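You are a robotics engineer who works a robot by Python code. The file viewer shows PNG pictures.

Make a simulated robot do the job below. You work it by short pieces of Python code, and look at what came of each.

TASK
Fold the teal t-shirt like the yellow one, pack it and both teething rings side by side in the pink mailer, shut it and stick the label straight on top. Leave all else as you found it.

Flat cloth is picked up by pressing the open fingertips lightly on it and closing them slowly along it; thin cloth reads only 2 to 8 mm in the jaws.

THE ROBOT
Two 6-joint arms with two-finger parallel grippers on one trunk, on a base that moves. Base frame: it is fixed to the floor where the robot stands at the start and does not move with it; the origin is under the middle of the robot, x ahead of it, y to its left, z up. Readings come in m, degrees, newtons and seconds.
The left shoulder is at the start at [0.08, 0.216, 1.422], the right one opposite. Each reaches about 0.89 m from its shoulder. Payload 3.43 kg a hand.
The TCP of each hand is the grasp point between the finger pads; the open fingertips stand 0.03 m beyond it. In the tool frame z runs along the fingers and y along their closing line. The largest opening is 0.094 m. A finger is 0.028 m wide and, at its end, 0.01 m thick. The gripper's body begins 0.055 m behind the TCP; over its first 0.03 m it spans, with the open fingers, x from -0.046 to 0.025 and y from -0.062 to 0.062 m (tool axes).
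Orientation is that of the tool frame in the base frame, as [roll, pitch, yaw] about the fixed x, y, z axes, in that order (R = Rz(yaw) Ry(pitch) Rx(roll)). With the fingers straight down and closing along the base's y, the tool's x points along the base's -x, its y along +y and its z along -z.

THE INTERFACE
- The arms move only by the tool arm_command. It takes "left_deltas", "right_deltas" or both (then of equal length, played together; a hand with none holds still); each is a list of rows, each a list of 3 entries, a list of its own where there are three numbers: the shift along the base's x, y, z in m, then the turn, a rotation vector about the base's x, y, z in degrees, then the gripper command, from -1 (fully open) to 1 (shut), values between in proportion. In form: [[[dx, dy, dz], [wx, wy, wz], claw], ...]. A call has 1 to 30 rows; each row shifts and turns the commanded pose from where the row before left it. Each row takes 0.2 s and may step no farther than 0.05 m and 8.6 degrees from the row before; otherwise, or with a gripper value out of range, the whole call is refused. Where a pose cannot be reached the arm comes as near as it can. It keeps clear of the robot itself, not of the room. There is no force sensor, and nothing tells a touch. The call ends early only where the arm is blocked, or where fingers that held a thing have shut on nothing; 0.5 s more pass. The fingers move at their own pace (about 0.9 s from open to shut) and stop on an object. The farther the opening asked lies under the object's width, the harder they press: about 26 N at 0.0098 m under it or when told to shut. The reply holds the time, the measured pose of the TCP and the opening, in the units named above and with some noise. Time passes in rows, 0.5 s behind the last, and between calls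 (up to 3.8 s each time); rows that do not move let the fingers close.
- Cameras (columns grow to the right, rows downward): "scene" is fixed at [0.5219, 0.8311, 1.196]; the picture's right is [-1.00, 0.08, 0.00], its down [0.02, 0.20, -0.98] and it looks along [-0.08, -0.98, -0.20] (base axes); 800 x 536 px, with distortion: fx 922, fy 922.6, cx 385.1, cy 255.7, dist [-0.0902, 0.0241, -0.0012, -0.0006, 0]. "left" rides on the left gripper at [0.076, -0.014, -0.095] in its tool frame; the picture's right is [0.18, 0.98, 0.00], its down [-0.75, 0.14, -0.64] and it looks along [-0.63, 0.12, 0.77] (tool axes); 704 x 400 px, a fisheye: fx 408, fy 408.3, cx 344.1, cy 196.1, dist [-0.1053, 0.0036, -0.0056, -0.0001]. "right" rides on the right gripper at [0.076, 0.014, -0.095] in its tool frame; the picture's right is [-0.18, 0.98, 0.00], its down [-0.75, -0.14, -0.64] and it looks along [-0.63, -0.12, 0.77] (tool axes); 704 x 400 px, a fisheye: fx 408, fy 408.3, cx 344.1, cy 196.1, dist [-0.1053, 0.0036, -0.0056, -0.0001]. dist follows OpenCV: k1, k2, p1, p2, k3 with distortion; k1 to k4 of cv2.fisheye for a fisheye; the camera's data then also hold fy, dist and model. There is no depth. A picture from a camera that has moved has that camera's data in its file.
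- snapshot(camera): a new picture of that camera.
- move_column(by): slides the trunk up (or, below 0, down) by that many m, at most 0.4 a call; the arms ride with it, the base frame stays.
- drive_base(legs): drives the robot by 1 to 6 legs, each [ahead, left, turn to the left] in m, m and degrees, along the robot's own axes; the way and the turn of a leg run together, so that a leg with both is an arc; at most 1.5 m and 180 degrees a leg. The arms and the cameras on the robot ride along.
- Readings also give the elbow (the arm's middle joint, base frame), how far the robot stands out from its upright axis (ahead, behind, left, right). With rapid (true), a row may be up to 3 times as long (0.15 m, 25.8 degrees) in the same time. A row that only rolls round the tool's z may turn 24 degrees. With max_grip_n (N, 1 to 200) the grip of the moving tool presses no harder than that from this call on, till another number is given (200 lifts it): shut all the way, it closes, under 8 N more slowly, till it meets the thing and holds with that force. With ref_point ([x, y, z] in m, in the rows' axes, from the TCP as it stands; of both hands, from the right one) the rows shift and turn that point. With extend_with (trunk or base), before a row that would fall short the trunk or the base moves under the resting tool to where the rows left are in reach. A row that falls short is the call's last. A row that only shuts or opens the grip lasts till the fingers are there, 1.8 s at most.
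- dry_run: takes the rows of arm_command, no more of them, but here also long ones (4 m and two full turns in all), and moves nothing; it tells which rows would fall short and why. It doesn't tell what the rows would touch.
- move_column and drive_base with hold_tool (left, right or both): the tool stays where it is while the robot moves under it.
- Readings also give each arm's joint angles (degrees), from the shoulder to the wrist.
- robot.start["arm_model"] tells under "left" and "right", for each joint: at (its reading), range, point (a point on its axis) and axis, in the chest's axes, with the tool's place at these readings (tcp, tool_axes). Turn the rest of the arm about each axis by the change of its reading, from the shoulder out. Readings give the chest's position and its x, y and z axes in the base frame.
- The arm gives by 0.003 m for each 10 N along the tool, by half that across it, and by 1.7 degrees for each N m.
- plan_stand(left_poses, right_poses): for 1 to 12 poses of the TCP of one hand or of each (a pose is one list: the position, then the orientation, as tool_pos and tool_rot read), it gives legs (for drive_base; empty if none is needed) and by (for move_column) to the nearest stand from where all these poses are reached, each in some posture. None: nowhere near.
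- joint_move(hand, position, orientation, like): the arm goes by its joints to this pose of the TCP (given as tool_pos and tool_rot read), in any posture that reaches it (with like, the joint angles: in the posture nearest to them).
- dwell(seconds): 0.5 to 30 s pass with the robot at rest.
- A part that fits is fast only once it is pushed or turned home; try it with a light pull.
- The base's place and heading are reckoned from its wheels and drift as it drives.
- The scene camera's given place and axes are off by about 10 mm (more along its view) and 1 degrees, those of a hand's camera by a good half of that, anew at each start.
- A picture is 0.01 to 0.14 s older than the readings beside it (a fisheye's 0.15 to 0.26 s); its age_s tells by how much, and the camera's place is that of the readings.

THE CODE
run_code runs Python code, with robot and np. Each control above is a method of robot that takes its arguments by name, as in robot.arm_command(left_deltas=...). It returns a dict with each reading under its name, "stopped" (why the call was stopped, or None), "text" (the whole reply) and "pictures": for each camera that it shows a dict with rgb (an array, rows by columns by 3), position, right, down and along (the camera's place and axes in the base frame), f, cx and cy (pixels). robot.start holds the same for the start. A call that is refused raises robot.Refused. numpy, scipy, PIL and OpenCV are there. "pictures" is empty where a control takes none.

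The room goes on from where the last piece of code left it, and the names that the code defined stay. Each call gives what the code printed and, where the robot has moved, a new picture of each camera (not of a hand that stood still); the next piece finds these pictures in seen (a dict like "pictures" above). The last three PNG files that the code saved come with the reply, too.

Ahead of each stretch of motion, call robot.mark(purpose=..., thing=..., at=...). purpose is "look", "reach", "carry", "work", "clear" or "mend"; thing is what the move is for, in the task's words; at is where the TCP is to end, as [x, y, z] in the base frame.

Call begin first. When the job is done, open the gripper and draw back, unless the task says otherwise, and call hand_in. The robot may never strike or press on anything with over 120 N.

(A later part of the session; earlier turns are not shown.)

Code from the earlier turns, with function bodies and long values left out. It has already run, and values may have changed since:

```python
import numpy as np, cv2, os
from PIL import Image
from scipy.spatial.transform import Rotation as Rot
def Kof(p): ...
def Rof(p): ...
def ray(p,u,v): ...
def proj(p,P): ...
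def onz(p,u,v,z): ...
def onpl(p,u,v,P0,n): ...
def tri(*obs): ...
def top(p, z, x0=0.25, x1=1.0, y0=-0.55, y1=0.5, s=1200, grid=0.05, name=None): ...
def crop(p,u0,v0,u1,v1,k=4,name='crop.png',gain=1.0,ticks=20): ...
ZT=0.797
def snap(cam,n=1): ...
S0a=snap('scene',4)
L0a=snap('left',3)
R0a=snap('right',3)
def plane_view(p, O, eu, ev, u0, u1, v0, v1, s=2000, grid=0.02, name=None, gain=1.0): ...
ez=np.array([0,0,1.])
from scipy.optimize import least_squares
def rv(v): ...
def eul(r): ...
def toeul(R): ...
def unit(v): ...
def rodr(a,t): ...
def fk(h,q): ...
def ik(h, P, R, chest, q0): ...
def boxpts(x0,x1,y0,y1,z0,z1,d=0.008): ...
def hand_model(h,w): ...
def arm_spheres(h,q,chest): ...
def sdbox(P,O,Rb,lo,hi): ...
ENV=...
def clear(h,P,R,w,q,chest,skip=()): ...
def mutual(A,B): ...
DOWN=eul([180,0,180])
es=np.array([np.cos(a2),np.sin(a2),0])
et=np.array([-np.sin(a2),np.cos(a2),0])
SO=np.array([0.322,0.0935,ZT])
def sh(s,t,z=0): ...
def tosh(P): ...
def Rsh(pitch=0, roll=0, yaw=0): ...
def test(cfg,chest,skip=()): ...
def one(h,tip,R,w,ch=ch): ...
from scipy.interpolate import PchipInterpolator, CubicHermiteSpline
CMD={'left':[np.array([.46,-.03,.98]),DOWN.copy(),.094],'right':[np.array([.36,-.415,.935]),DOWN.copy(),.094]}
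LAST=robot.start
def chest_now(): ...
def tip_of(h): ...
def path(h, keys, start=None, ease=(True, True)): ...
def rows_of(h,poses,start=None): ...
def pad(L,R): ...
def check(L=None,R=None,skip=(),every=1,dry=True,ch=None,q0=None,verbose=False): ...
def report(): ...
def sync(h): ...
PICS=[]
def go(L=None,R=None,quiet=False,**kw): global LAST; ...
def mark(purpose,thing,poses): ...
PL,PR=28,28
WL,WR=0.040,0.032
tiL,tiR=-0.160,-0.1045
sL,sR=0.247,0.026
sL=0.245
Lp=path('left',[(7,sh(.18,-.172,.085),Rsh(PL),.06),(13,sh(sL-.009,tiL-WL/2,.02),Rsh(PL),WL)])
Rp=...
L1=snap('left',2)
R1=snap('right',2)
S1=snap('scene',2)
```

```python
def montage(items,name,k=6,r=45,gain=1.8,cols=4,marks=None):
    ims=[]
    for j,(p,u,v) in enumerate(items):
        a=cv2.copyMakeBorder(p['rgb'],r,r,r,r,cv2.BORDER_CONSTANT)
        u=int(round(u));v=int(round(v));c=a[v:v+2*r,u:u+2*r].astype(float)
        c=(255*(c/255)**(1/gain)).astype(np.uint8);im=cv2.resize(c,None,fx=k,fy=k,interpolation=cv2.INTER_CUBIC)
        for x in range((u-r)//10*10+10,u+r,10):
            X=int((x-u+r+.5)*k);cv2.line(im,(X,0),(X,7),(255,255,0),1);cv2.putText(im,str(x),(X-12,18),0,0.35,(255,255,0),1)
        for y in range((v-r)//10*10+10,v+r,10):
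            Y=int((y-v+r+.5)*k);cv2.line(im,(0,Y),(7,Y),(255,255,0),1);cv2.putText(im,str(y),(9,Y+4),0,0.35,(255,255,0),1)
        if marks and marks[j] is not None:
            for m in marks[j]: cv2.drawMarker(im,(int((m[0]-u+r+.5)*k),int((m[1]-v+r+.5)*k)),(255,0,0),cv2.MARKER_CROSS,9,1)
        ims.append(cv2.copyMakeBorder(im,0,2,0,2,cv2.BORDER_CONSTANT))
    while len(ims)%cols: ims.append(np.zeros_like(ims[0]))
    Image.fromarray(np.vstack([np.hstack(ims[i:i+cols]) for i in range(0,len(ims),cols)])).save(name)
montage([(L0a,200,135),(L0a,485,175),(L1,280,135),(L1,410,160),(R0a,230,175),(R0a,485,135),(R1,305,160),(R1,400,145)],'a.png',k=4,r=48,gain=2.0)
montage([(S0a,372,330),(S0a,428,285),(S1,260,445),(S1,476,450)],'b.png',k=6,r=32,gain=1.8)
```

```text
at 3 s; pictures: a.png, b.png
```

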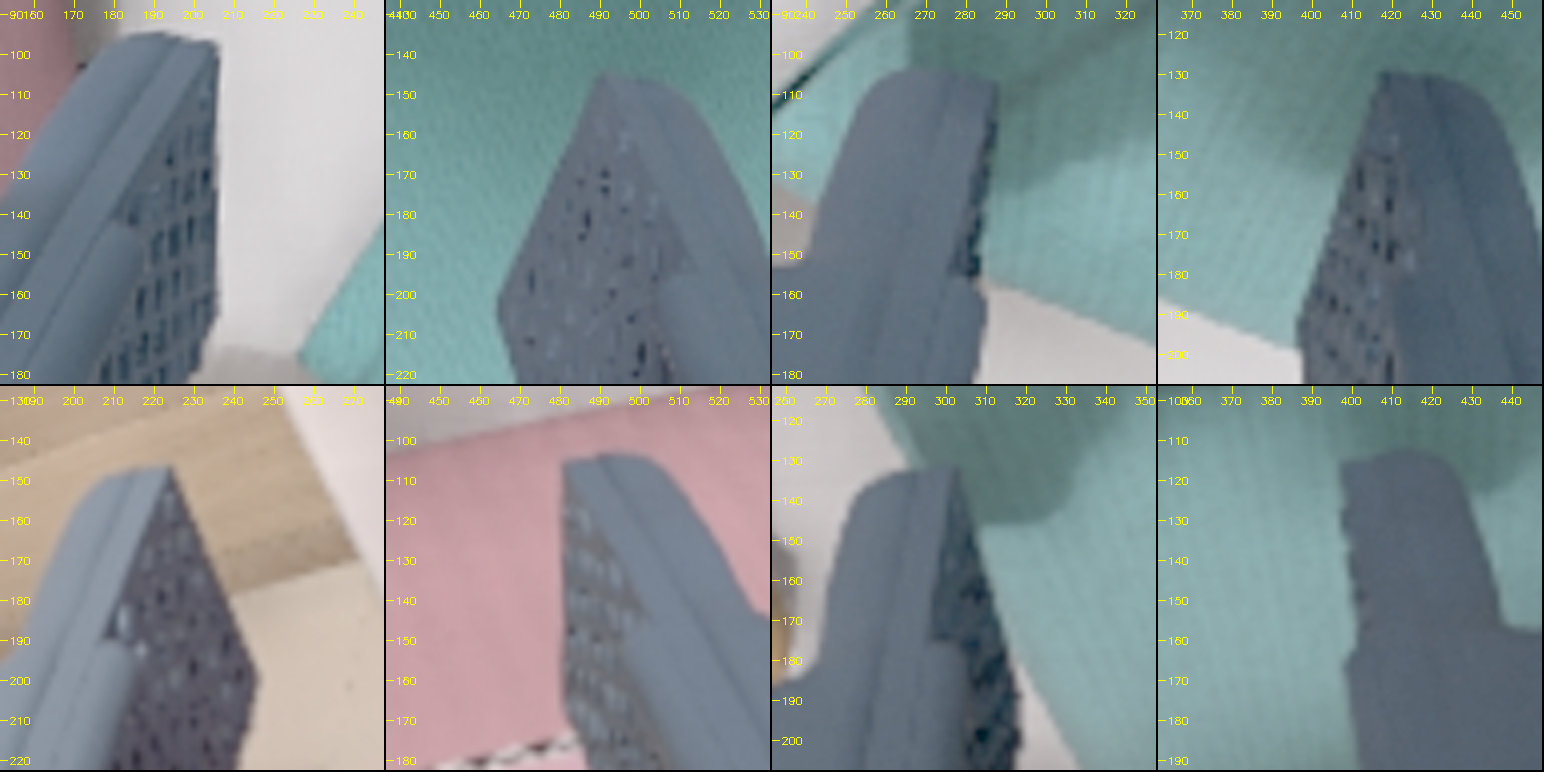

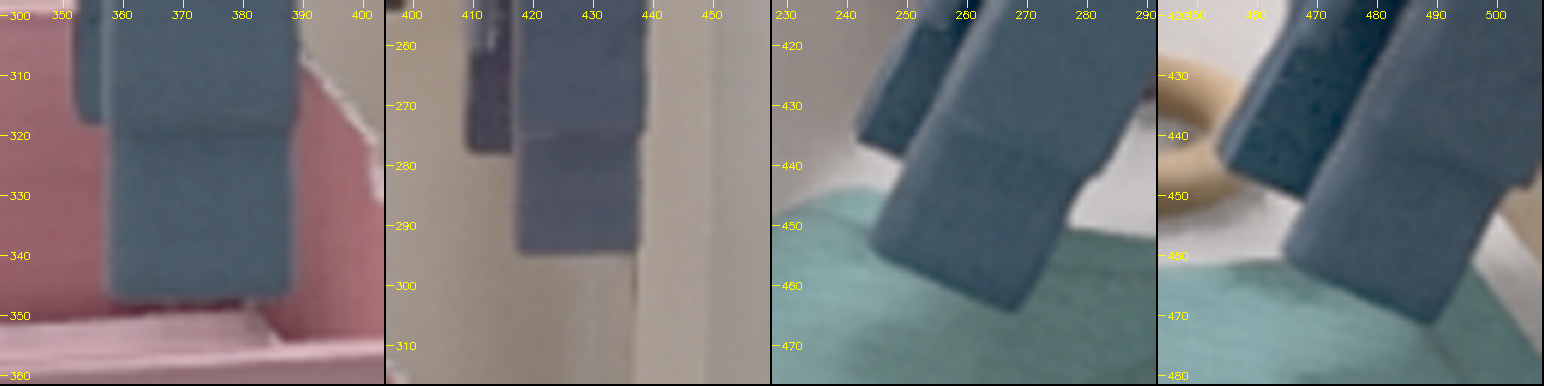

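```python
CAL={k:np.zeros(6) for k in('scene','left','right')}
def fix(p,cam,c=None):
    c=CAL[cam] if c is None else c
    raw=p.get('raw',p);R=Rof(raw);q=dict(raw);q['raw']=raw;q['rgb']=p['rgb']
    q['position']=np.array(raw['position'])+R.T@c[:3];R2=Rot.from_rotvec(c[3:]).as_matrix().T@R
    q['right'],q['down'],q['along']=R2;return q
def tp(rd,h): return np.array(rd[h+'_tool_pos']),eul(rd[h+'_tool_rot']),rd[h+'_gripper_width']
st=robot.start;RD1=LAST
# pad corners seen by the hand cameras: (cam,pic,reading,hand,sx,sy,u,v)
FO=[('left',L0a,st,'left',1,-1,206.3,97),('left',L0a,st,'left',-1,-1,206,166),('left',L0a,st,'left',1,1,489.7,144.7),('left',L0a,st,'left',-1,1,463.7,203),
('left',L1,RD1,'left',1,-1,288.2,107),('left',L1,RD1,'left',1,1,417,129.3),('left',L1,RD1,'left',-1,1,395.7,192),
('right',R0a,st,'right',1,-1,224.5,146.5),('right',R0a,st,'right',-1,-1,246.7,200),('right',R0a,st,'right',1,1,480.2,105.7),('right',R0a,st,'right',-1,1,480.5,167),
('right',R1,RD1,'right',1,-1,303,131.3),('right',R1,RD1,'right',-1,-1,319,189),('right',R1,RD1,'right',1,1,397,115.7)]
# fingertip points in the scene camera: tool-frame point
SOb=[(S0a,st,'left',(0,.047+.005,.03),372.7,347.5),(S0a,st,'right',(0,.047+.005,.03),427.5,294.8),(S0a,st,'right',(-.013,-.047,.03),409,278),
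(S1,RD1,'left',(0,.02+.005,.03),256,459.5),(S1,RD1,'left',(-.013,-.02,.03),241.3,435.7),(S1,RD1,'right',(0,.016+.005,.03),477,466.5),(S1,RD1,'right',(-.013,-.016,.03),454,444.7)]
PT={'tipR':[('scene',S0a,239.5,444),('left',L0a,226,177),('left',L1,221.5,123)],
'pit':[('scene',S0a,297,473),('left',L0a,327,120),('left',L1,483,66)],
'neck':[('scene',S0a,138,527),('left',L0a,409,261.5)],
'FLb':[('scene',S0a,429.7,419.5),('right',R0a,654,67),('right',R1,85,179.5)],
'BLb':[('scene',S0a,253.7,431),('left',L1,121,80)],
'hemR':[('scene',S0a,494,459.5),('right',R1,264,82.5)],
'yc':[('scene',S0a,104.5,453),('left',L0a,260,287)],
'neckL':[('left',L1,589,250)],
}
del PT['neckL']
def BA(PT,FO,SOb,verbose=True):
    names=list(PT);X0=[tri(*[(p,u,v) for c,p,u,v in PT[n]])[0] for n in names]
    def res(x,split=False):
        C={k:x[6*i:6*i+6] for i,k in enumerate(('scene','left','right'))};xh,zt=x[18:20];X=x[20:].reshape(-1,3);r=[];lab=[]
        for cam,p,rd,h,sx,sy,u,v in FO:
            P,R,w=tp(rd,h);r.append((proj(fix(p,cam,C[cam]),P+R@np.array([sx*xh,sy*w/2,zt]))[0]-(u,v))/(1.0 if sx>0 else 1.5));lab.append(('f',cam))
        for p,rd,h,pt,u,v in SOb:
            P,R,w=tp(rd,h);r.append((proj(fix(p,'scene',C['scene']),P+R@np.array(pt))[0]-(u,v))/1.2);lab.append(('s',h))
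        for n,Xi in zip(names,X):
            for cam,p,u,v in PT[n]: r.append((proj(fix(p,cam,C[cam]),Xi)[0]-(u,v))/1.5);lab.append((n,cam))
        if split: return list(zip(lab,np.round(r,1).tolist()))
        pri=[C['scene']/[.008,.008,.015,.012,.012,.012],C['left']/[.004,.004,.006,.008,.008,.008],C['right']/[.004,.004,.006,.008,.008,.008],[(xh-.013)/.001,(zt-.0295)/.0007]]
        return np.r_[np.ravel(r),np.concatenate(pri)]
    s=least_squares(res,np.r_[np.zeros(18),.013,.0295,np.ravel(X0)],x_scale=0.005,loss='soft_l1',f_scale=2)
    for i,k in enumerate(('scene','left','right')): CAL[k]=s.x[6*i:6*i+6];print(k,(CAL[k][:3]*1000).round(1),np.degrees(CAL[k][3:]).round(2))
    print(s.x[18:20]);out={n:X for n,X in zip(names,s.x[20:].reshape(-1,3))}
    for n in out: print(n,out[n].round(4))
    if verbose: print(res(s.x,True))
    return out
X=BA(PT,FO,SOb)
```

```text
scene [ 4.4 -2.8 -6.1] [ 0.3   0.16 -0.29]
left [-0.4 -5.8 12.3] [-0.1  -0.37 -0.15]
right [-4.4 -5.4 -3. ] [ 0.14 -0.1  -0.04]
[0.01336462 0.02876194]
tipR [ 0.5965 -0.1045  0.8049]
pit [ 0.5341 -0.0317  0.8026]
neck [0.6736 0.0734 0.8014]
FLb [ 0.3804 -0.1699  0.7993]
BLb [ 0.5826 -0.1474  0.8013]
hemR [ 0.328  -0.0517  0.8028]
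yc [ 0.7324 -0.0698  0.8116]
[(('f', 'left'), [0.2, 0.3]), (('f', 'left'), [0.4, -0.7]), (('f', 'left'), [0.8, -0.3]), (('f', 'left'), [0.1, 0.2]), (('f', 'left'), [0.6, 0.6]), (('f', 'left'), [-1.6, -0.6]), (('f', 'left'), [-0.9, 0.5]), (('f', 'right'), [-0.4, -0.6]), (('f', 'right'), [-0.1, -0.0]), (('f', 'right'), [0.1, -0.3]), (('f', 'right'), [-0.1, -0.8]), (('f', 'right'), [1.0, 0.0]), (('f', 'right'), [1.0, 0.5]), (('f', 'right'), [-1.3, 1.1]), (('s', 'left'), [0.4, -0.5]), (('s', 'right'), [-0.5, -0.7]), (('s', 'right'), [0.4, -0.2]), (('s', 'left'), [-0.1, -0.6]), (('s', 'left'), [0.8, 1.0]), (('s', 'right'), [-0.6, -0.5]), (('s', 'right'), [1.3, 1.4]), (('tipR', 'scene'), [-0.6, -0.2]), (('tipR', 'left'), [0.2, -0.8]), (('tipR', 'left'), [-0.1, 0.2]), (('pit', 'scene'), [-0.8, -0.2]), (('pit', 'left'), [-1.1, 0.8]), (('pit', 'left'), [0.6, -0.4]), (('neck', 'scene'), [0.1, 0.1]), (('neck', 'left'), [-0.0, 0.1]), (('FLb', 'scene'), [-0.3, 1.2]), (('FLb', 'right'), [0.5, 0.0]), (('FLb', 'right'), [-0.5, 0.2]), (('BLb', 'scene'), [0.1, 0.2]), (('BLb', 'left'), [-0.0, 0.1]), (('hemR', 'scene'), [-0.5, -0.7]), (('hemR', 'right'), [0.1, -0.3]), (('yc', 'scene'), [0.1, 0.2]), (('yc', 'left'), [-0.1, 0.2])]
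at 3 s; pictures: none, as the robot has not moved
```

```python
ZT=0.800
def snap(cam,n=1):
    ps=[robot.snapshot(camera=cam)['pictures'][cam] for _ in range(n)]
    p=dict(ps[-1]); p['rgb']=np.mean([q['rgb'].astype(float) for q in ps],0).round().astype(np.uint8)
    for k in('position','right','down','along'): p[k]=np.mean([q[k] for q in ps],0)
    return fix(p,cam)
S0a,S1=fix(S0a,'scene'),fix(S1,'scene');L0a,L1=fix(L0a,'left'),fix(L1,'left');R0a,R1=fix(R0a,'right'),fix(R1,'right')
for n,uv in dict(tipR=(226,177),cuffR=(277,100.5),pitR=(327,120),neckR=(409,261),edgeR=(335,2),pitL=(614.5,155),cuffL=(642,148.5),tipL=(639.5,205),edgeL=(657,2)).items():
    print(n,onz(L0a,*uv,ZT+.003).round(4),tosh(onz(L0a,*uv,ZT+.003)))
print('hem',[tosh(onz(R1,*uv,ZT+.002)) for uv in((264,82.5),(450,49),(600,47),(700,61))])
print('table edge',[onz(R1,*uv,ZT).round(4) for uv in((60,116),(160,70),(260,43))],onz(R0a,233,87,ZT))
print('FL bot',onz(R0a,654,67,ZT),'FR bot',onz(R0a,303,139,ZT))
print('FL top',tri((R0a,706,118),(S0a,431.5,355),(R1,73,324)))
print('printer',[onz(L1,*uv,ZT).round(3) for uv in((571.5,255.5),(627,267),(509,275))],onz(L0a,444,328,ZT))
top(L0a,ZT+.003,name='a.png',x0=0.25,x1=0.95,y0=-.2,y1=.45,s=1500)
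```

```text
tipR [ 0.5993 -0.1052  0.803 ] [ 0.2539 -0.2279  0.006 ]
cuffR [ 0.5227 -0.0687  0.803 ] [ 0.1816 -0.1832  0.006 ]
pitR [ 0.5327 -0.0307  0.803 ] [ 0.1958 -0.1466  0.006 ]
neckR [0.6709 0.0724 0.803 ] [ 0.3445 -0.0593  0.006 ]
edgeR [ 0.4432 -0.0407  0.803 ] [ 0.1058 -0.1467  0.006 ]
pitL [0.5031 0.2371 0.803 ] [0.1957 0.1229 0.006 ]
cuffL [0.485 0.274 0.803] [0.1818 0.1615 0.006 ]
tipL [0.5512 0.3264 0.803 ] [0.2534 0.2064 0.006 ]
edgeL [0.3374 0.2181 0.803 ] [0.029  0.1222 0.006 ]
hem [array([-0.0089, -0.1454,  0.005 ]), array([-0.0109, -0.0836,  0.005 ]), array([-0.0098, -0.0215,  0.005 ]), array([-0.0085,  0.0594,  0.005 ])]
table edge [array([ 0.3226, -0.1421,  0.8   ]), array([ 0.3145, -0.0855,  0.8   ]), array([ 0.3119, -0.0497,  0.8   ])] [ 0.36488237 -0.49191255  0.8       ]
FL bot [ 0.38014616 -0.1717273   0.8       ] FR bot [ 0.41271165 -0.45717754  0.8       ]
FL top (array([ 0.3802, -0.1719,  0.8781]), [0.0015, 0.0021, 0.0016])
printer [array([0.69, 0.17, 0.8 ]), array([0.702, 0.289, 0.8  ]), array([0.775, 0.162, 0.8  ])] [0.79609476 0.16090696 0.8       ]
at 3 s; pictures: a.png
```

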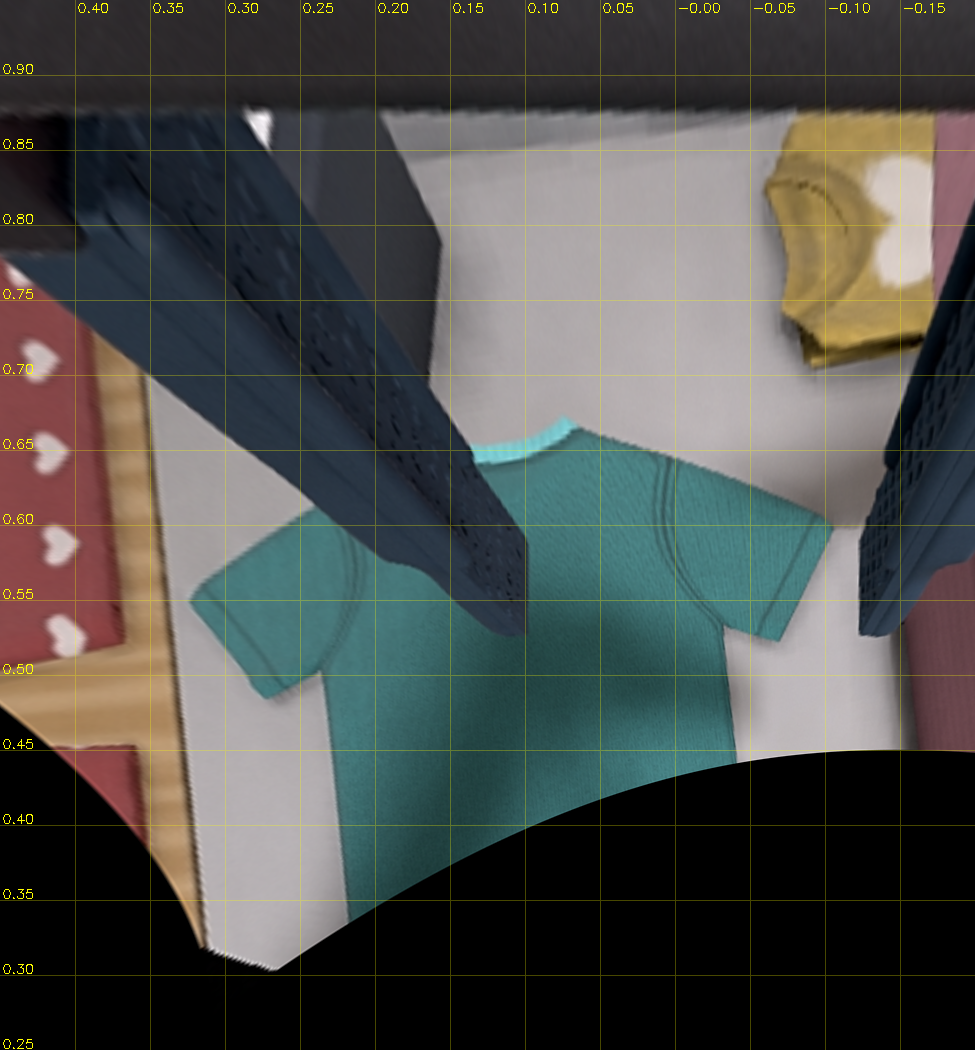

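```python
crop(R1,560,140,704,280,k=7,name='a.png',gain=1.4,ticks=10)
crop(L0a,570,110,690,240,k=7,name='b.png',gain=1.4,ticks=10)
print(proj(R1,[[0.5031,0.2371,0.803],[0.485,0.274,0.803],[0.5512,0.3264,0.803],[.702,.289,.8]]))
```

```text
[[636.43199202 196.48286555]
 [666.40472946 185.37244289]
 [660.69262419 204.53693339]
 [585.25455682 245.18771547]]
at 3 s; pictures: a.png, b.png
```

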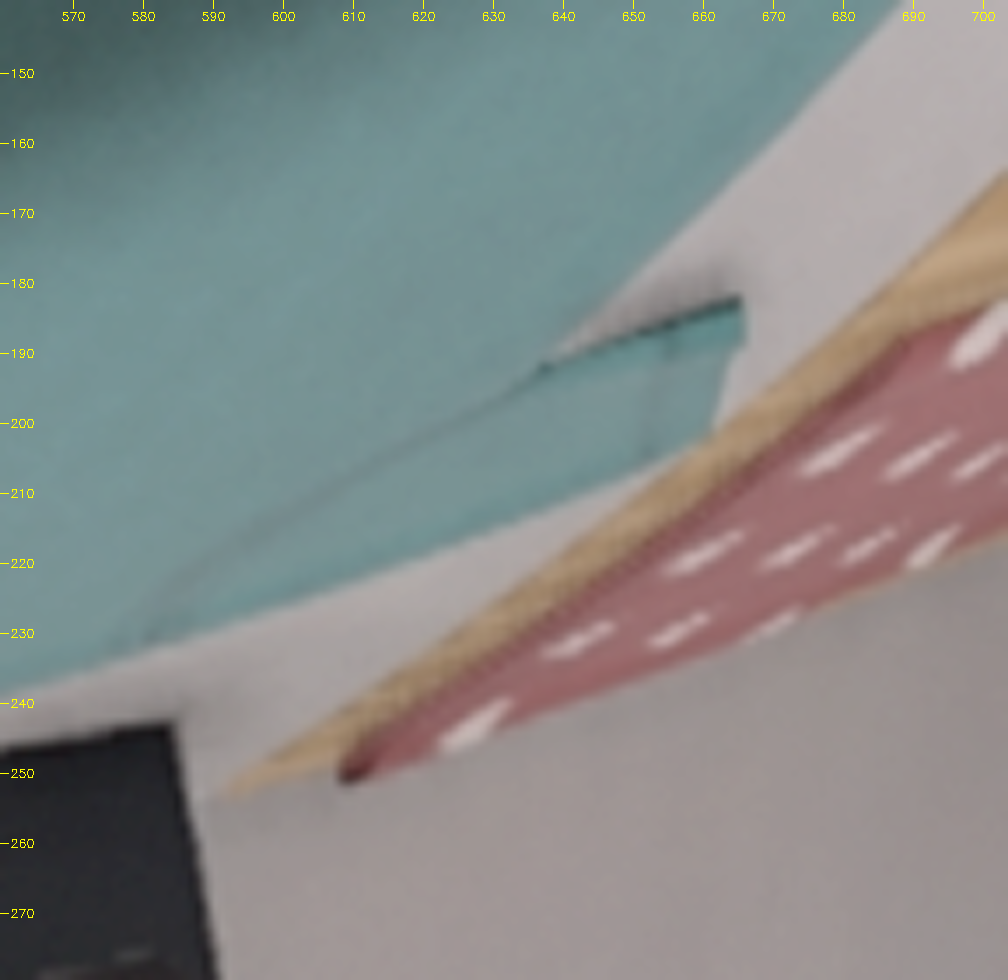

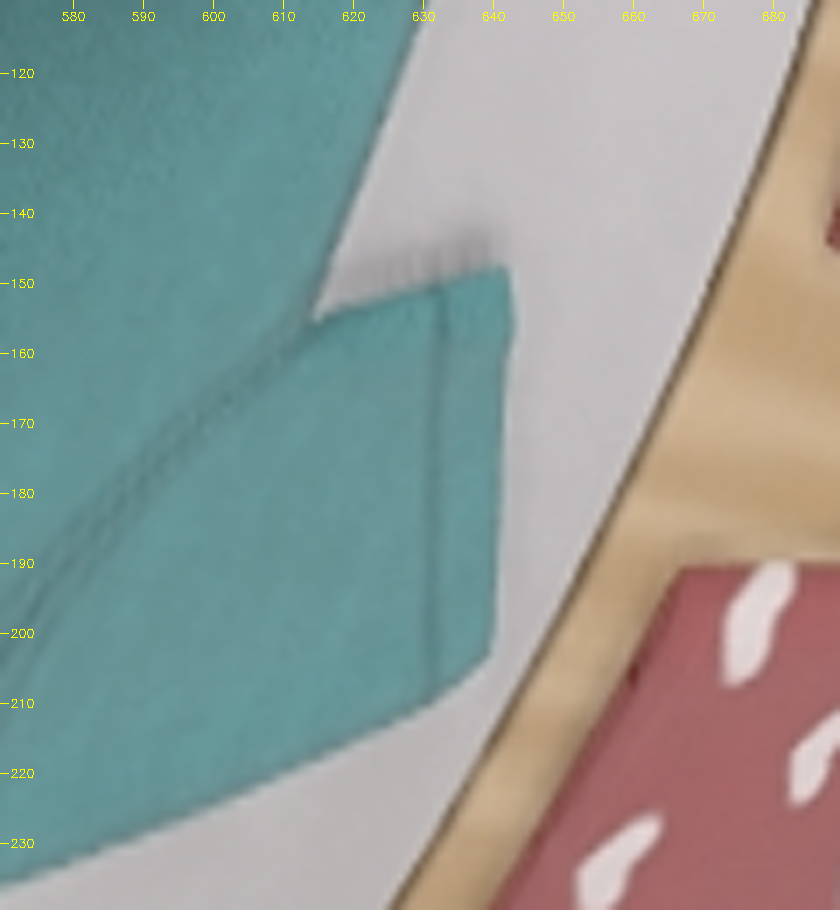

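```python
SO=SO-0.009*es-0.012*et;SO[2]=ZT
a=np.radians(6.5);ex=np.array([np.cos(a),np.sin(a),0]);ey=np.array([-np.sin(a),np.cos(a),0]);RB=np.stack([ex,ey,ez],1)
BO=np.array([0.3803,-0.1705,ZT])
def bx(x,y,z=0): return BO+x*ex+y*ey+z*ez
def tobx(P): return ((np.array(P)-BO)@RB).round(4)
for k in ENV:
    if k!='printer': ENV[k]=(BO,RB)+ENV[k][2:]
ENV['printer']=(np.array([0.69,0.17,ZT]),rv([0,0,-5.5]),[0,0,0],[.11,.12,.09])
print(tosh(tip_of('left')),tosh(tip_of('right')))
tiL,tiR=-0.148,-0.0965;WL,WR=.040,.032
Lp=path('left',[(4,sh(.250,tiL-WL/2,.0055),None,WL)]);Rp=path('right',[(4,sh(.029,tiR-WR/2,.0055),None,WR)])
check(Lp,Rp,dry=False)
mark('reach','teal t-shirt',Lp);go(Lp,Rp)
```

```text
[ 0.245 -0.168  0.017] [ 0.031  -0.1085  0.017 ]
left max step 0.004 m 0.0 deg 4 rows
right max step 0.004 m 0.0 deg 4 rows
{'left': {'err': (0.0, 3), 'mar': (52, 0), 'clr': (0.004, 'wingL2', 0)}, 'right': {'err': (0.0, 3), 'mar': (41, 0), 'clr': (0.071, 'table', 3)}} mutual (0.022, 0) end q {'left': [-36.0, 24.0, 0.0, 56.0, -21.0, -60.0, 50.0], 'right': [-47.0, -18.0, 0.0, 105.0, -19.0, -66.0, 45.0]}
left tip [ 0.5813 -0.0598  0.8085] err mm [ 0.  -0.8  3. ] deg [-0.1 -0.1  0.1] w 0.0401 q [-36.2, 23.6, 0.0, 57.0, -21.3, -60.8, 49.9]
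right tip [ 0.3558 -0.0275  0.8085] err mm [0.2 0.4 2.9] deg [ 0.3 -0.3 -0.1] w 0.0323 q [-46.5, -17.6, 0.0, 105.3, -19.3, -66.6, 44.8]
t 4.4 chest [-0.0011, 0.0, 1.4215] stopped None
at 4 s; pictures: scene, right, left
```

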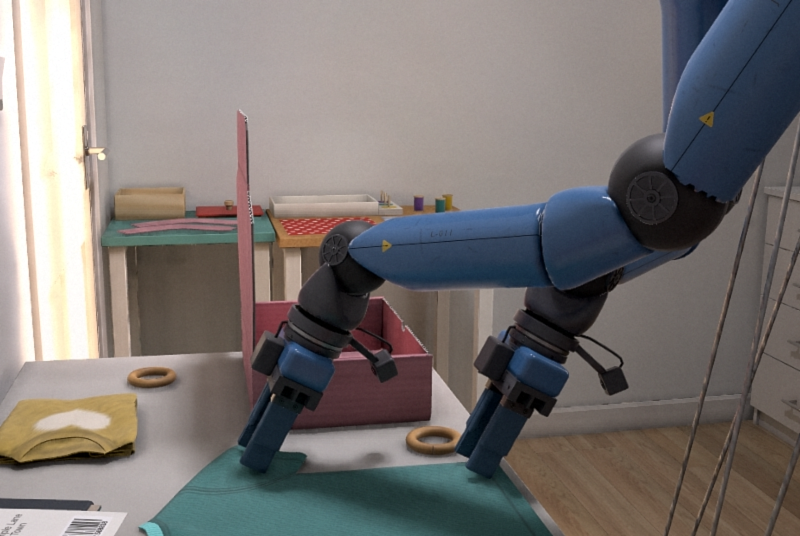

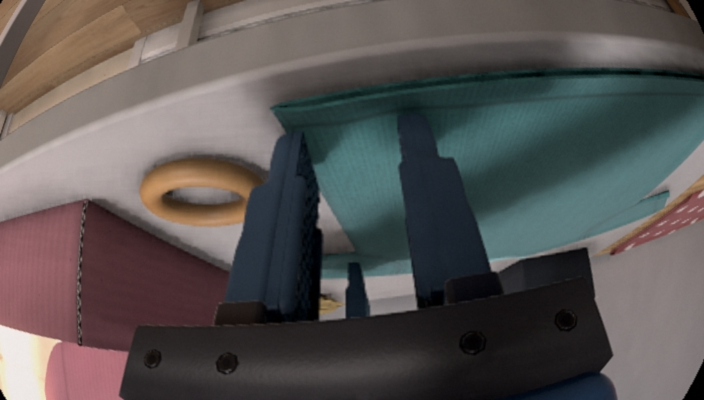

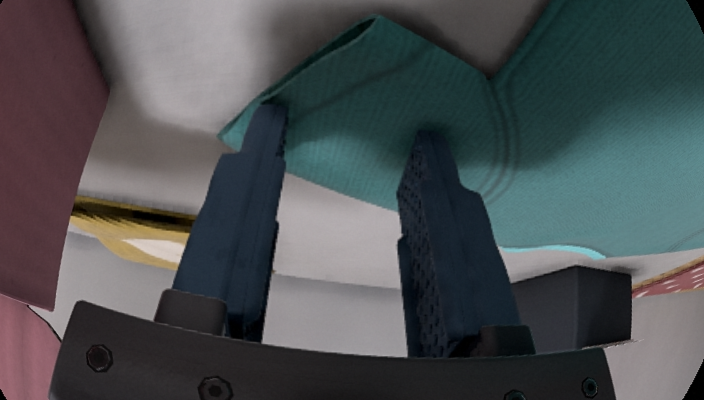

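```python
def pinch(h,d,w0,dz=0.0015,n=8):
    # d: unit direction from the outer finger to the inner one
    P,R,w=CMD[h];out=[]
    for i in range(1,n+3):
        ww=max(0,w0*(1-i/n));sh_=min(w0-0.004,w0*max(0,i-1)/n)/2
        out.append((P+d*sh_+ez*dz,R,ww))
    return out
Lp=pinch('left',et,WL);Rp=pinch('right',et,WR)
mark('work','teal t-shirt',Lp);go(Lp,Rp)
```

```text
left tip [ 0.5793 -0.0423  0.8088] err mm [-0.  -1.2  1.8] deg [-0.2 -0.   0.1] w 0.0029 q [-34.7, 21.0, 0.0, 61.1, -20.4, -61.8, 47.6]
right tip [ 0.3539 -0.0143  0.8087] err mm [-0.3 -0.2  1.6] deg [ 0.2 -0.5 -0.1] w 0.0044 q [-49.3, -16.4, 0.0, 104.4, -20.6, -67.6, 47.6]
t 6.5 chest [-0.0004, -0.0003, 1.4214] stopped None
at 7 s; pictures: scene, right, left
```

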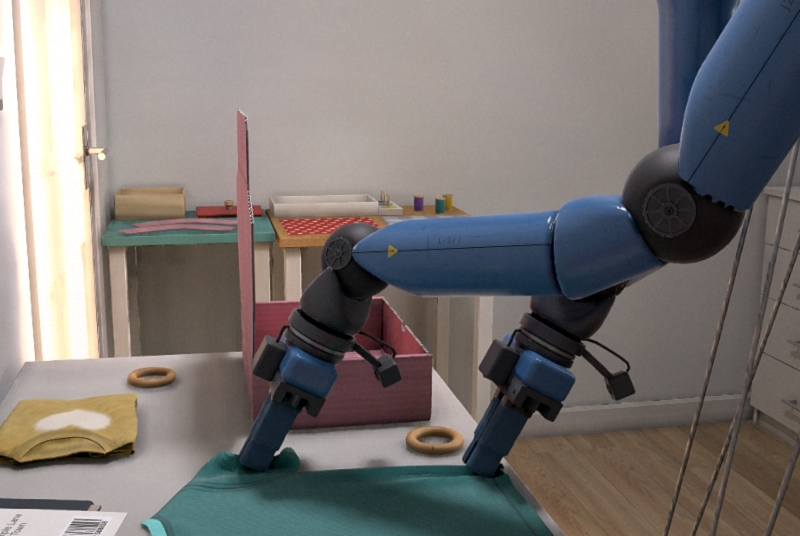

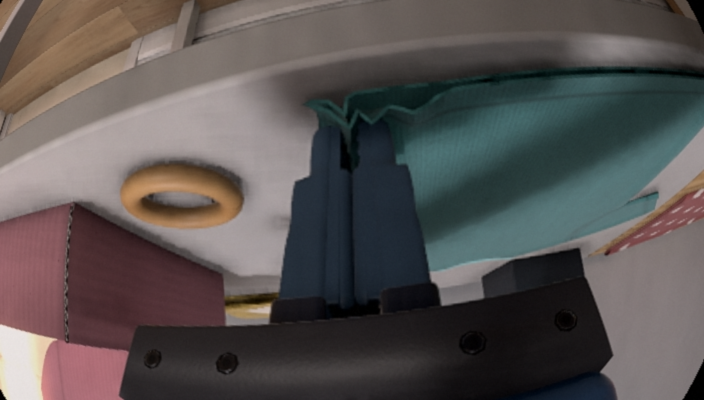

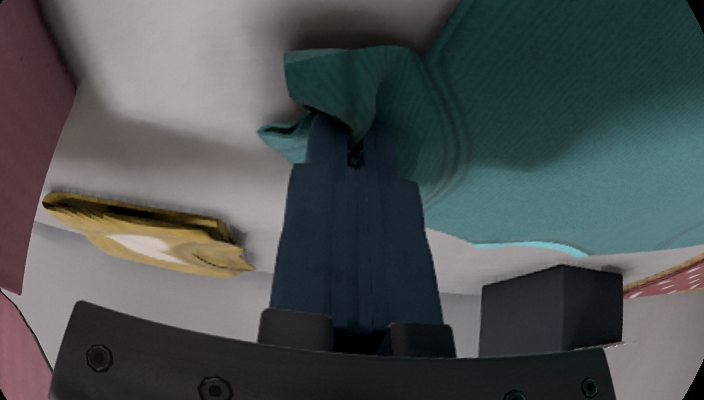

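```python
def arc(h,s0,s1,t0,t1,z0,z1,H,Rf,n=14):
    out=[]
    for i in range(1,n+1):
        u=i/n;u=0.35*u+0.65*(3*u*u-2*u**3);c=(1-np.cos(np.pi*u))/2;c=0.6*c+0.4*u
        tip=sh(s0+(s1-s0)*c,t0+(t1-t0)*c,z0+(z1-z0)*c+H*np.sin(np.pi*u));R=Rf(u)
        out.append((tip-0.03*R[:,2],R,0.0))
    return out
Lp=arc('left',.250,.250,-.150,.007,.009,.022,.05,lambda u:Rsh(28-6*u,-32*u))
Rp=arc('right',.029,.029,-.0985,-.043,.009,.020,.018,lambda u:Rsh(28,-25*u))
check(Lp,Rp)
```

```text
left max step 0.021 m 3.1 deg 14 rows
right max step 0.008 m 2.4 deg 14 rows
{'left': {'err': (0.0, 13), 'mar': (47, 5), 'clr': (0.012, 'wingL2', 2)}, 'right': {'err': (0.0, 13), 'mar': (22, 13), 'clr': (0.056, 'table', 13)}} mutual (0.017, 13) end q {'left': [1.0, 5.0, 0.0, 81.0, 31.0, -62.0, 3.0], 'right': [-66.0, 2.0, 0.0, 85.0, -36.0, -93.0, 53.0]}
DRY: right hand would fall short: row 8, 9, 10, 11, 12, 13 (row 8: the arm would meet the robot's body; short by 0.004 m and 1.0 degrees; no clear posture reaches the last pose from here; it does with the base 0.0 m ahead and 0.1 to the left; with extend_with the robot looks for a place from which the rows are in reach)
at 7 s; pictures: scene
```

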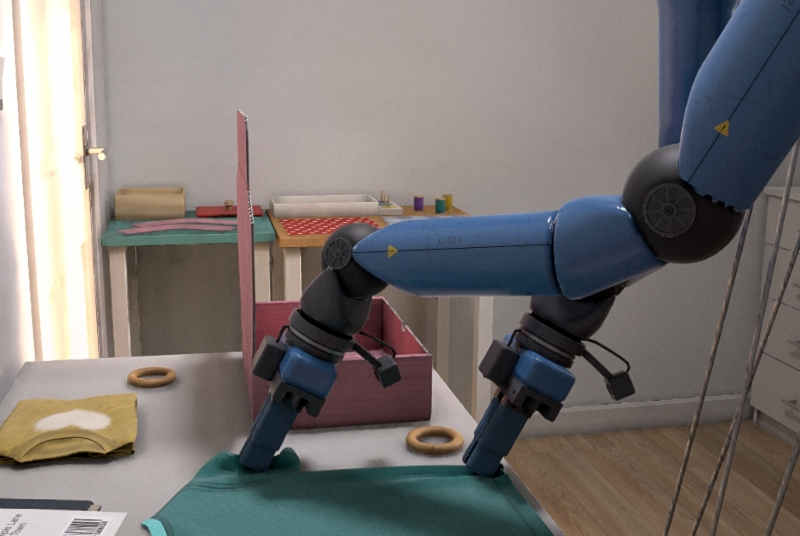

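```python
for dp,rl in((10,20),(14,20),(14,25),(8,12)):
    Lp=arc('left',.250,.248,-.150,.007,.009,.022,.05,lambda u:Rsh(28-10*u,-35*u))
    Rp=arc('right',.029,.029-dp*.0001,-.0985,-.043,.009,.019,.018,lambda u:Rsh(28-dp*u,-rl*u))
    print(dp,rl);check(Lp,Rp,every=3)
```

```text
10 20
left max step 0.022 m 3.4 deg 14 rows
right max step 0.008 m 2.1 deg 14 rows
{'left': {'err': (0.0, 13), 'mar': (46, 6), 'clr': (0.014, 'wingL1', 0)}, 'right': {'err': (0.0, 13), 'mar': (20, 12), 'clr': (0.068, 'table', 13)}} mutual (0.024, 0) end q {'left': [3.0, 7.0, 0.0, 79.0, 35.0, -66.0, 0.0], 'right': [-60.0, 3.0, 0.0, 88.0, -26.0, -95.0, 49.0]}
DRY: every row is in reach
14 20
left max step 0.022 m 3.4 deg 14 rows
right max step 0.008 m 2.3 deg 14 rows
{'left': {'err': (0.0, 13), 'mar': (46, 6), 'clr': (0.014, 'wingL1', 0)}, 'right': {'err': (0.0, 13), 'mar': (17, 13), 'clr': (0.071, 'table', 13)}} mutual (0.023, 3) end q {'left': [3.0, 7.0, 0.0, 79.0, 35.0, -66.0, 0.0], 'right': [-58.0, 5.0, 0.0, 86.0, -23.0, -98.0, 48.0]}
DRY: right hand would fall short: row 12, 13 (row 12: the arm would meet the robot's body; short by 0.005 m and 2.0 degrees; no clear posture reaches the last pose from here; it does with the base 0.0 m ahead and 0.2 to the left; it does with the tool turned by [22.0, -16.0, 12.0] degrees about the base axes; with extend_with the robot looks for a place from which the rows are in reach)
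14 25
left max step 0.022 m 3.4 deg 14 rows
right max step 0.008 m 2.7 deg 14 rows
{'left': {'err': (0.0, 13), 'mar': (46, 6), 'clr': (0.014, 'wingL1', 0)}, 'right': {'err': (0.0, 13), 'mar': (15, 12), 'clr': (0.064, 'table', 13)}} mutual (0.01, 13) end q {'left': [3.0, 7.0, 0.0, 79.0, 35.0, -66.0, 0.0], 'right': [-60.0, 7.0, 0.0, 82.0, -26.0, -100.0, 48.0]}
DRY: right hand would fall short: row 11, 12, 13 (row 11: the arm would meet the robot's body; short by 0.005 m and 2.0 degrees; no clear posture reaches the last pose from here; it does with the base 0.0 m ahead and 0.2 to the left; with extend_with the robot looks for a place from which the rows are in reach)
8 12
left max step 0.022 m 3.4 deg 14 rows
right max step 0.008 m 1.4 deg 14 rows
{'left': {'err': (0.0, 13), 'mar': (46, 6), 'clr': (0.014, 'wingL1', 0)}, 'right': {'err': (0.0, 13), 'mar': (26, 12), 'clr': (0.076, 'table', 0)}} mutual (0.025, 0) end q {'left': [3.0, 7.0, 0.0, 79.0, 35.0, -66.0, 0.0], 'right': [-58.0, -2.0, 0.0, 94.0, -23.0, -89.0, 49.0]}
DRY: every row is in reach
at 7 s; pictures: scene
```

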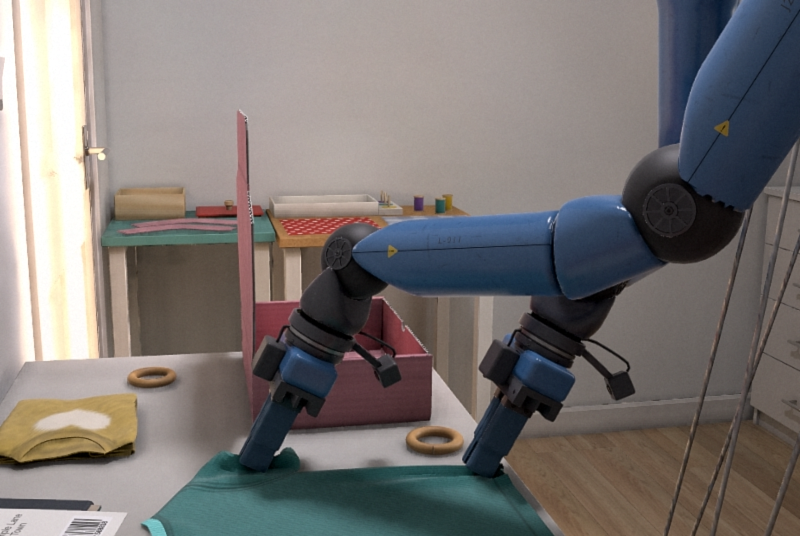

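```python
Lp=arc('left',.250,.248,-.150,.007,.009,.022,.05,lambda u:Rsh(28-10*u,-35*u))
Rp=arc('right',.029,.028,-.0985,-.043,.009,.018,.018,lambda u:Rsh(28-8*u,-16*u))
r=robot.dry_run(left_deltas=rows_of('left',Lp),right_deltas=rows_of('right',Rp));print(r['text'])
if 'every row' in r['text']:
    mark('work','teal t-shirt',Lp);go(Lp,Rp)
```

```text
every row is in reach
left tip [0.5606 0.1148 0.8223] err mm [ 0.4 -0.   0.3] deg [ 0.1 -0.1  0.3] w 0.0027 q [2.6, 6.8, 0.0, 79.0, 34.8, -66.1, 0.9]
right tip [0.3479 0.041  0.8187] err mm [0.9 0.2 0.7] deg [-0.1 -0.  -0.1] w 0.0042 q [-59.6, 0.4, 0.0, 91.2, -25.5, -91.7, 49.8]
t 9.7 chest [0.0004, 0.0003, 1.4214] stopped None
at 10 s; pictures: scene, right, left
```

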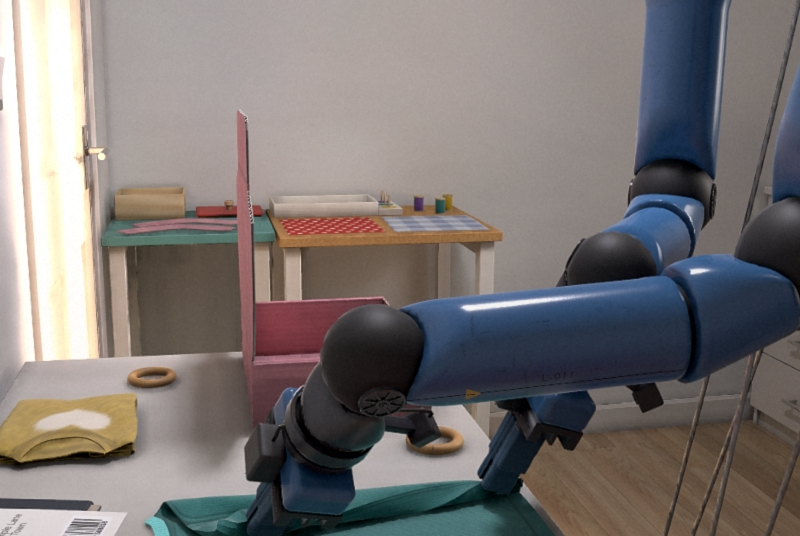

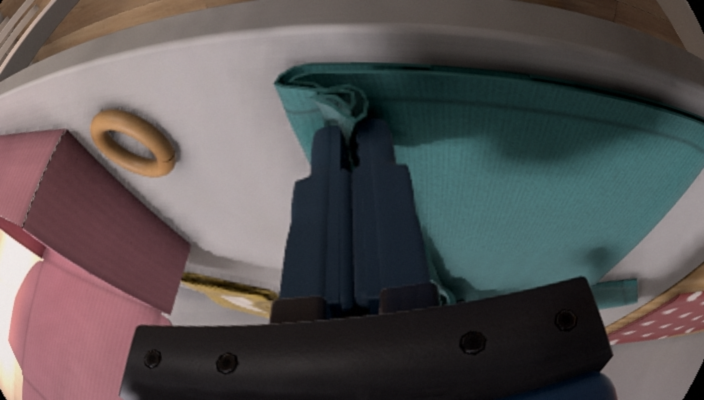

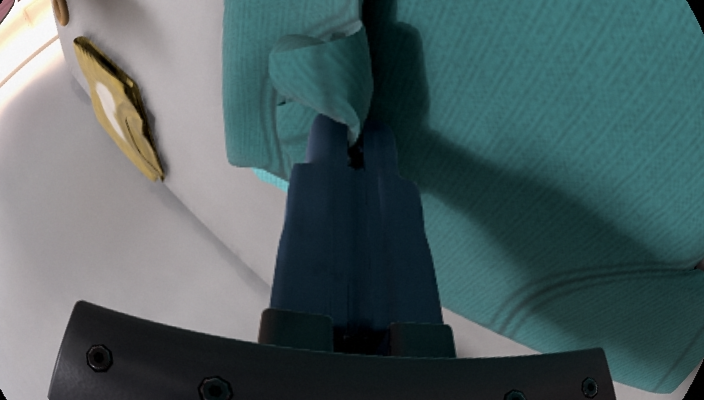

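```python
L2=snap('left',2);R2=snap('right',2);S2=snap('scene',2)
def shview(p,z=0.004,name=None,s0=-.04,s1=.40,t0=-.24,t1=.24,sc=1800,gain=1.4):
    return plane_view(p,SO+z*ez,-et,es,-t1,-t0,s0,s1,s=sc,name=name,gain=gain)
shview(L2,name='a.png');shview(R2,name='b.png')
crop(S2,130,440,570,536,k=3,name='c.png',gain=1.5)
print('fold at hem',tosh(onz(R2,276,82,ZT+.005)),'left cam fold',[tosh(onz(L2,*uv,ZT+.005)) for uv in((225,2),(222,80),(228,162))])
print('scene fold',[tosh(onz(S2,*uv,ZT+.008)) for uv in((163,502),(240,495),(365,488),(470,480))])
```

```text
fold at hem [ 0.0064 -0.0728  0.005 ] left cam fold [array([ 0.236 , -0.0761,  0.005 ]), array([ 0.2861, -0.0795,  0.005 ]), array([ 0.3586, -0.0795,  0.005 ])]
scene fold [array([ 0.3353, -0.08  ,  0.008 ]), array([ 0.264 , -0.0832,  0.008 ]), array([ 0.1452, -0.0778,  0.008 ]), array([ 0.041 , -0.0764,  0.008 ])]
at 10 s; pictures: a.png, b.png, c.png
```

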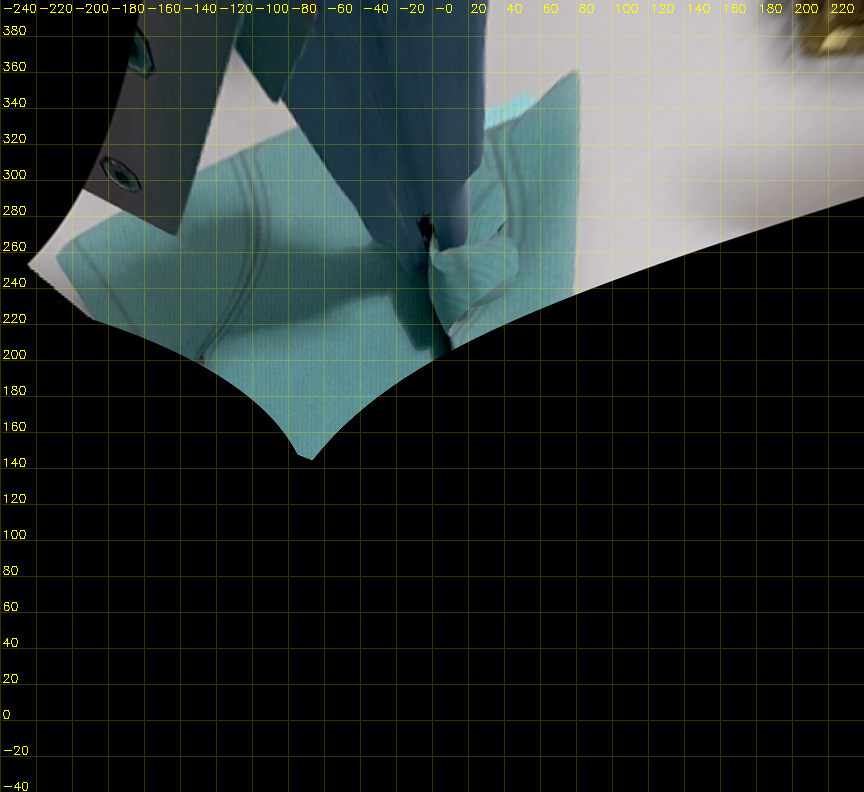

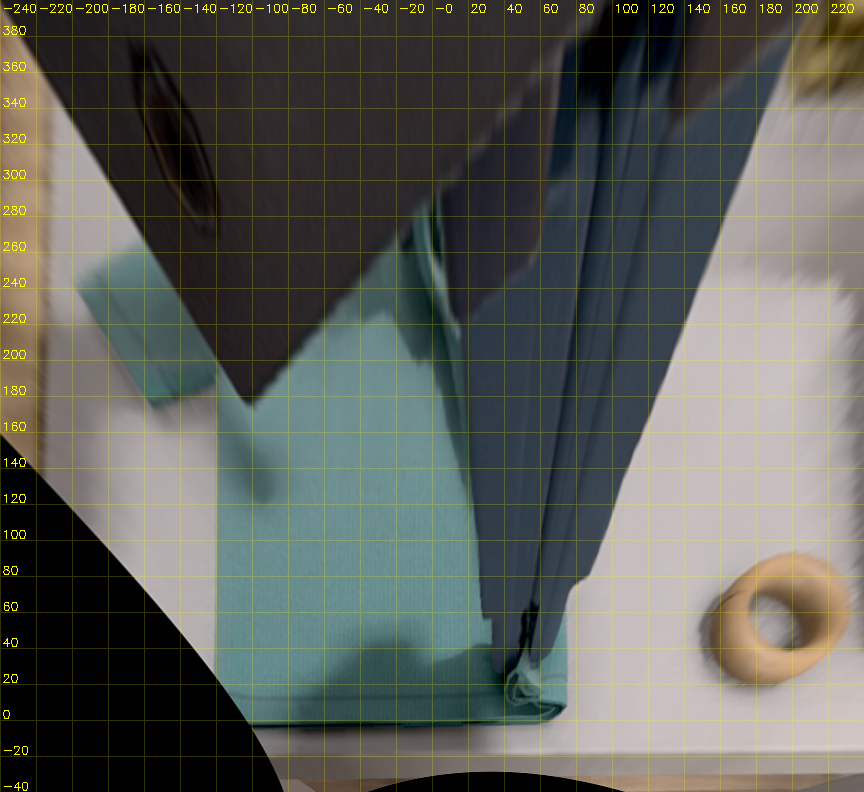

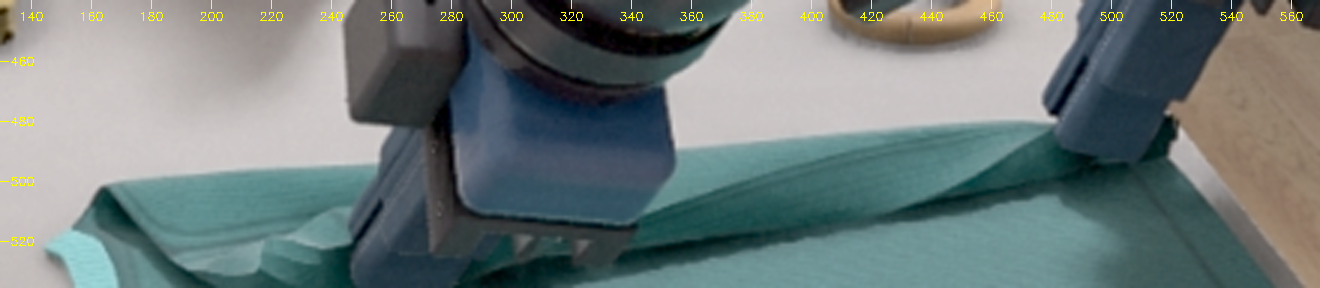

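```python
Lp=path('left',[(2,sh(.247,.023,.021),Rsh(18,-36),0.0),(4,sh(.247,.026,.024),Rsh(18,-32),.022),(5,sh(.247,.03,.025),Rsh(17,-26),.022),(8,sh(.245,.065,.022),Rsh(12,-8),.024),(10,sh(.24,.095,.03),Rsh(10,0),.028),(13,sh(.21,.15,.075),Rsh(10,0),.032)])
Rp=path('right',[(2,sh(.028,-.036,.018),Rsh(20,-16),0.0),(4,sh(.028,-.034,.020),Rsh(20,-13),.020),(5,sh(.028,-.031,.020),Rsh(20,-10),.020),(8,sh(.028,-.003,.018),Rsh(18,0),.022),(10,sh(.032,.012,.028),Rsh(18,5),.028),(13,sh(.05,.005,.07),Rsh(20,8),.034)])
check(Lp,Rp,dry=False)
r=robot.dry_run(left_deltas=rows_of('left',Lp),right_deltas=rows_of('right',Rp));print(r['text'])
if 'every row' in r['text']:
    mark('clear','teal t-shirt',Lp);go(Lp,Rp)
```

```text
left max step 0.031 m 6.6 deg 13 rows
right max step 0.019 m 3.6 deg 13 rows
{'left': {'err': (0.0, 12), 'mar': (21, 12), 'clr': (0.046, 'table', 1)}, 'right': {'err': (0.0, 12), 'mar': (23, 0), 'clr': (0.071, 'table', 0)}} mutual (0.047, 0) end q {'left': [5.0, 5.0, 0.0, 99.0, -0.0, -94.0, 1.0], 'right': [-52.0, -3.0, 0.0, 105.0, -9.0, -83.0, 47.0]}
right hand would fall short: row 2 (row 2: the arm would meet the robot's body; short by 0.003 m and 0.0 degrees; another posture of the arm reaches the last pose; with extend_with the robot looks for a place from which the rows are in reach)
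at 10 s; pictures: scene
```

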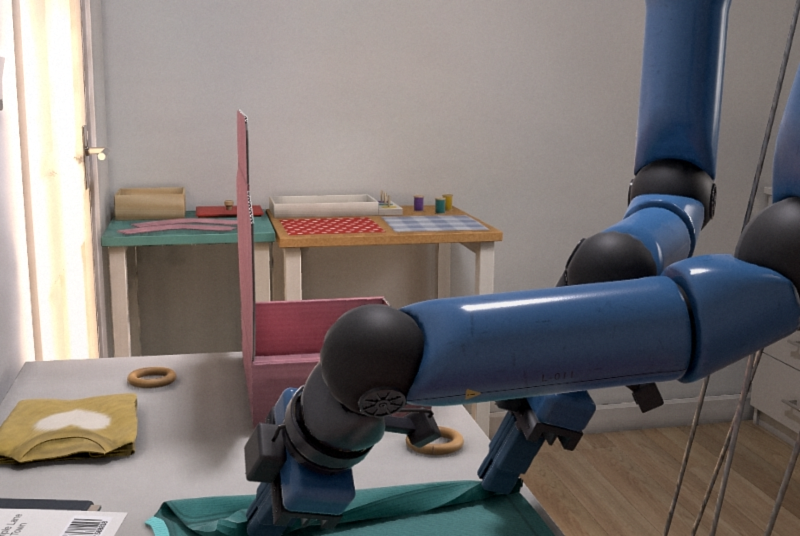

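```python
Rp=path('right',[(2,sh(.028,-.036,.018),Rsh(20,-13),0.0),(4,sh(.028,-.034,.019),Rsh(19,-11),.020),(5,sh(.028,-.031,.019),Rsh(19,-9),.020),(8,sh(.028,-.003,.018),Rsh(18,0),.022),(10,sh(.032,.012,.028),Rsh(18,5),.028),(13,sh(.05,.005,.07),Rsh(20,8),.034)])
def dry(L=None,R=None):
    L,R=pad(L,R)
    r=robot.dry_run(**{h+'_deltas':rows_of(h,ps)[:30] for h,ps in(('left',L),('right',R)) if ps});print('DRY:',r['text']);return 'every row' in r['text']
if dry(Lp,Rp):
    mark('clear','teal t-shirt',Lp);go(Lp,Rp)
```

```text
DRY: every row is in reach
left tip [0.506  0.2526 0.875 ] err mm [-0.7  0.  -0. ] deg [-0.3 -0.   0. ] w 0.0309 q [5.0, 5.2, 0.0, 99.1, 0.0, -94.4, 1.4]
right tip [0.3639 0.091  0.8707] err mm [ 0.3 -0.   0.7] deg [-0.1 -0.1 -0. ] w 0.0342 q [-52.3, -2.7, 0.0, 105.0, -9.1, -82.8, 47.0]
t 12.8 chest [0.0003, 0.0002, 1.4213] stopped None
at 13 s; pictures: scene, right, left
```

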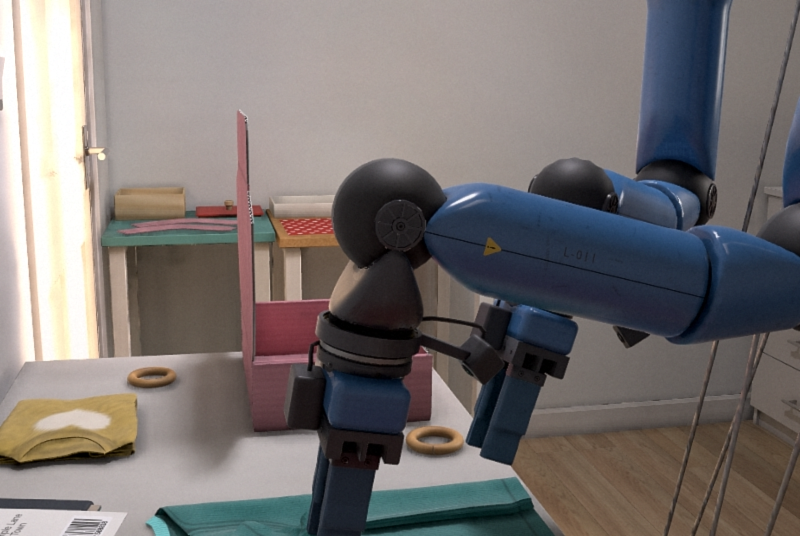

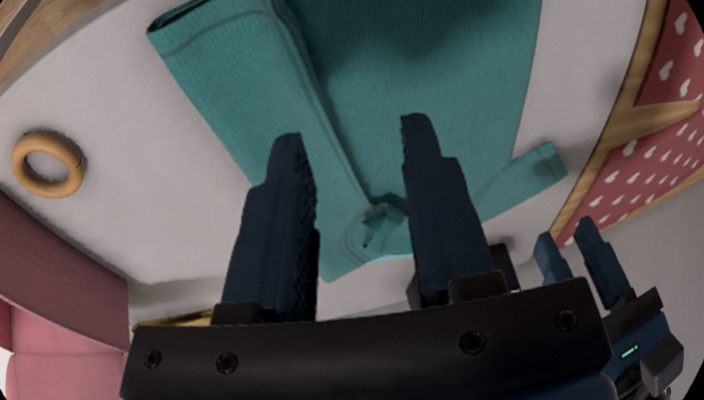

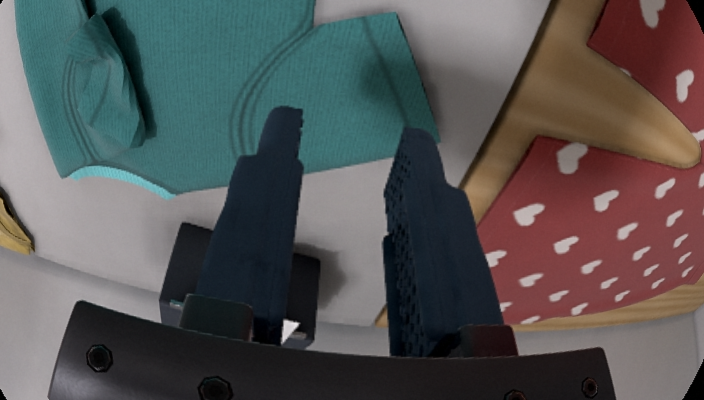

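```python
L3=snap('left',2);R3=snap('right',2);S3=snap('scene',2)
shview(L3,name='a.png',sc=2200);shview(R3,name='b.png',sc=2200)
i1=crop(L3,0,0,200,210,k=4,name=None,gain=1.6);i2=crop(R3,300,160,440,300,k=6,name=None,gain=1.6)
Image.fromarray(np.hstack([i1,i2])).save('c.png')
```

```text
at 13 s; pictures: a.png, b.png, c.png
```

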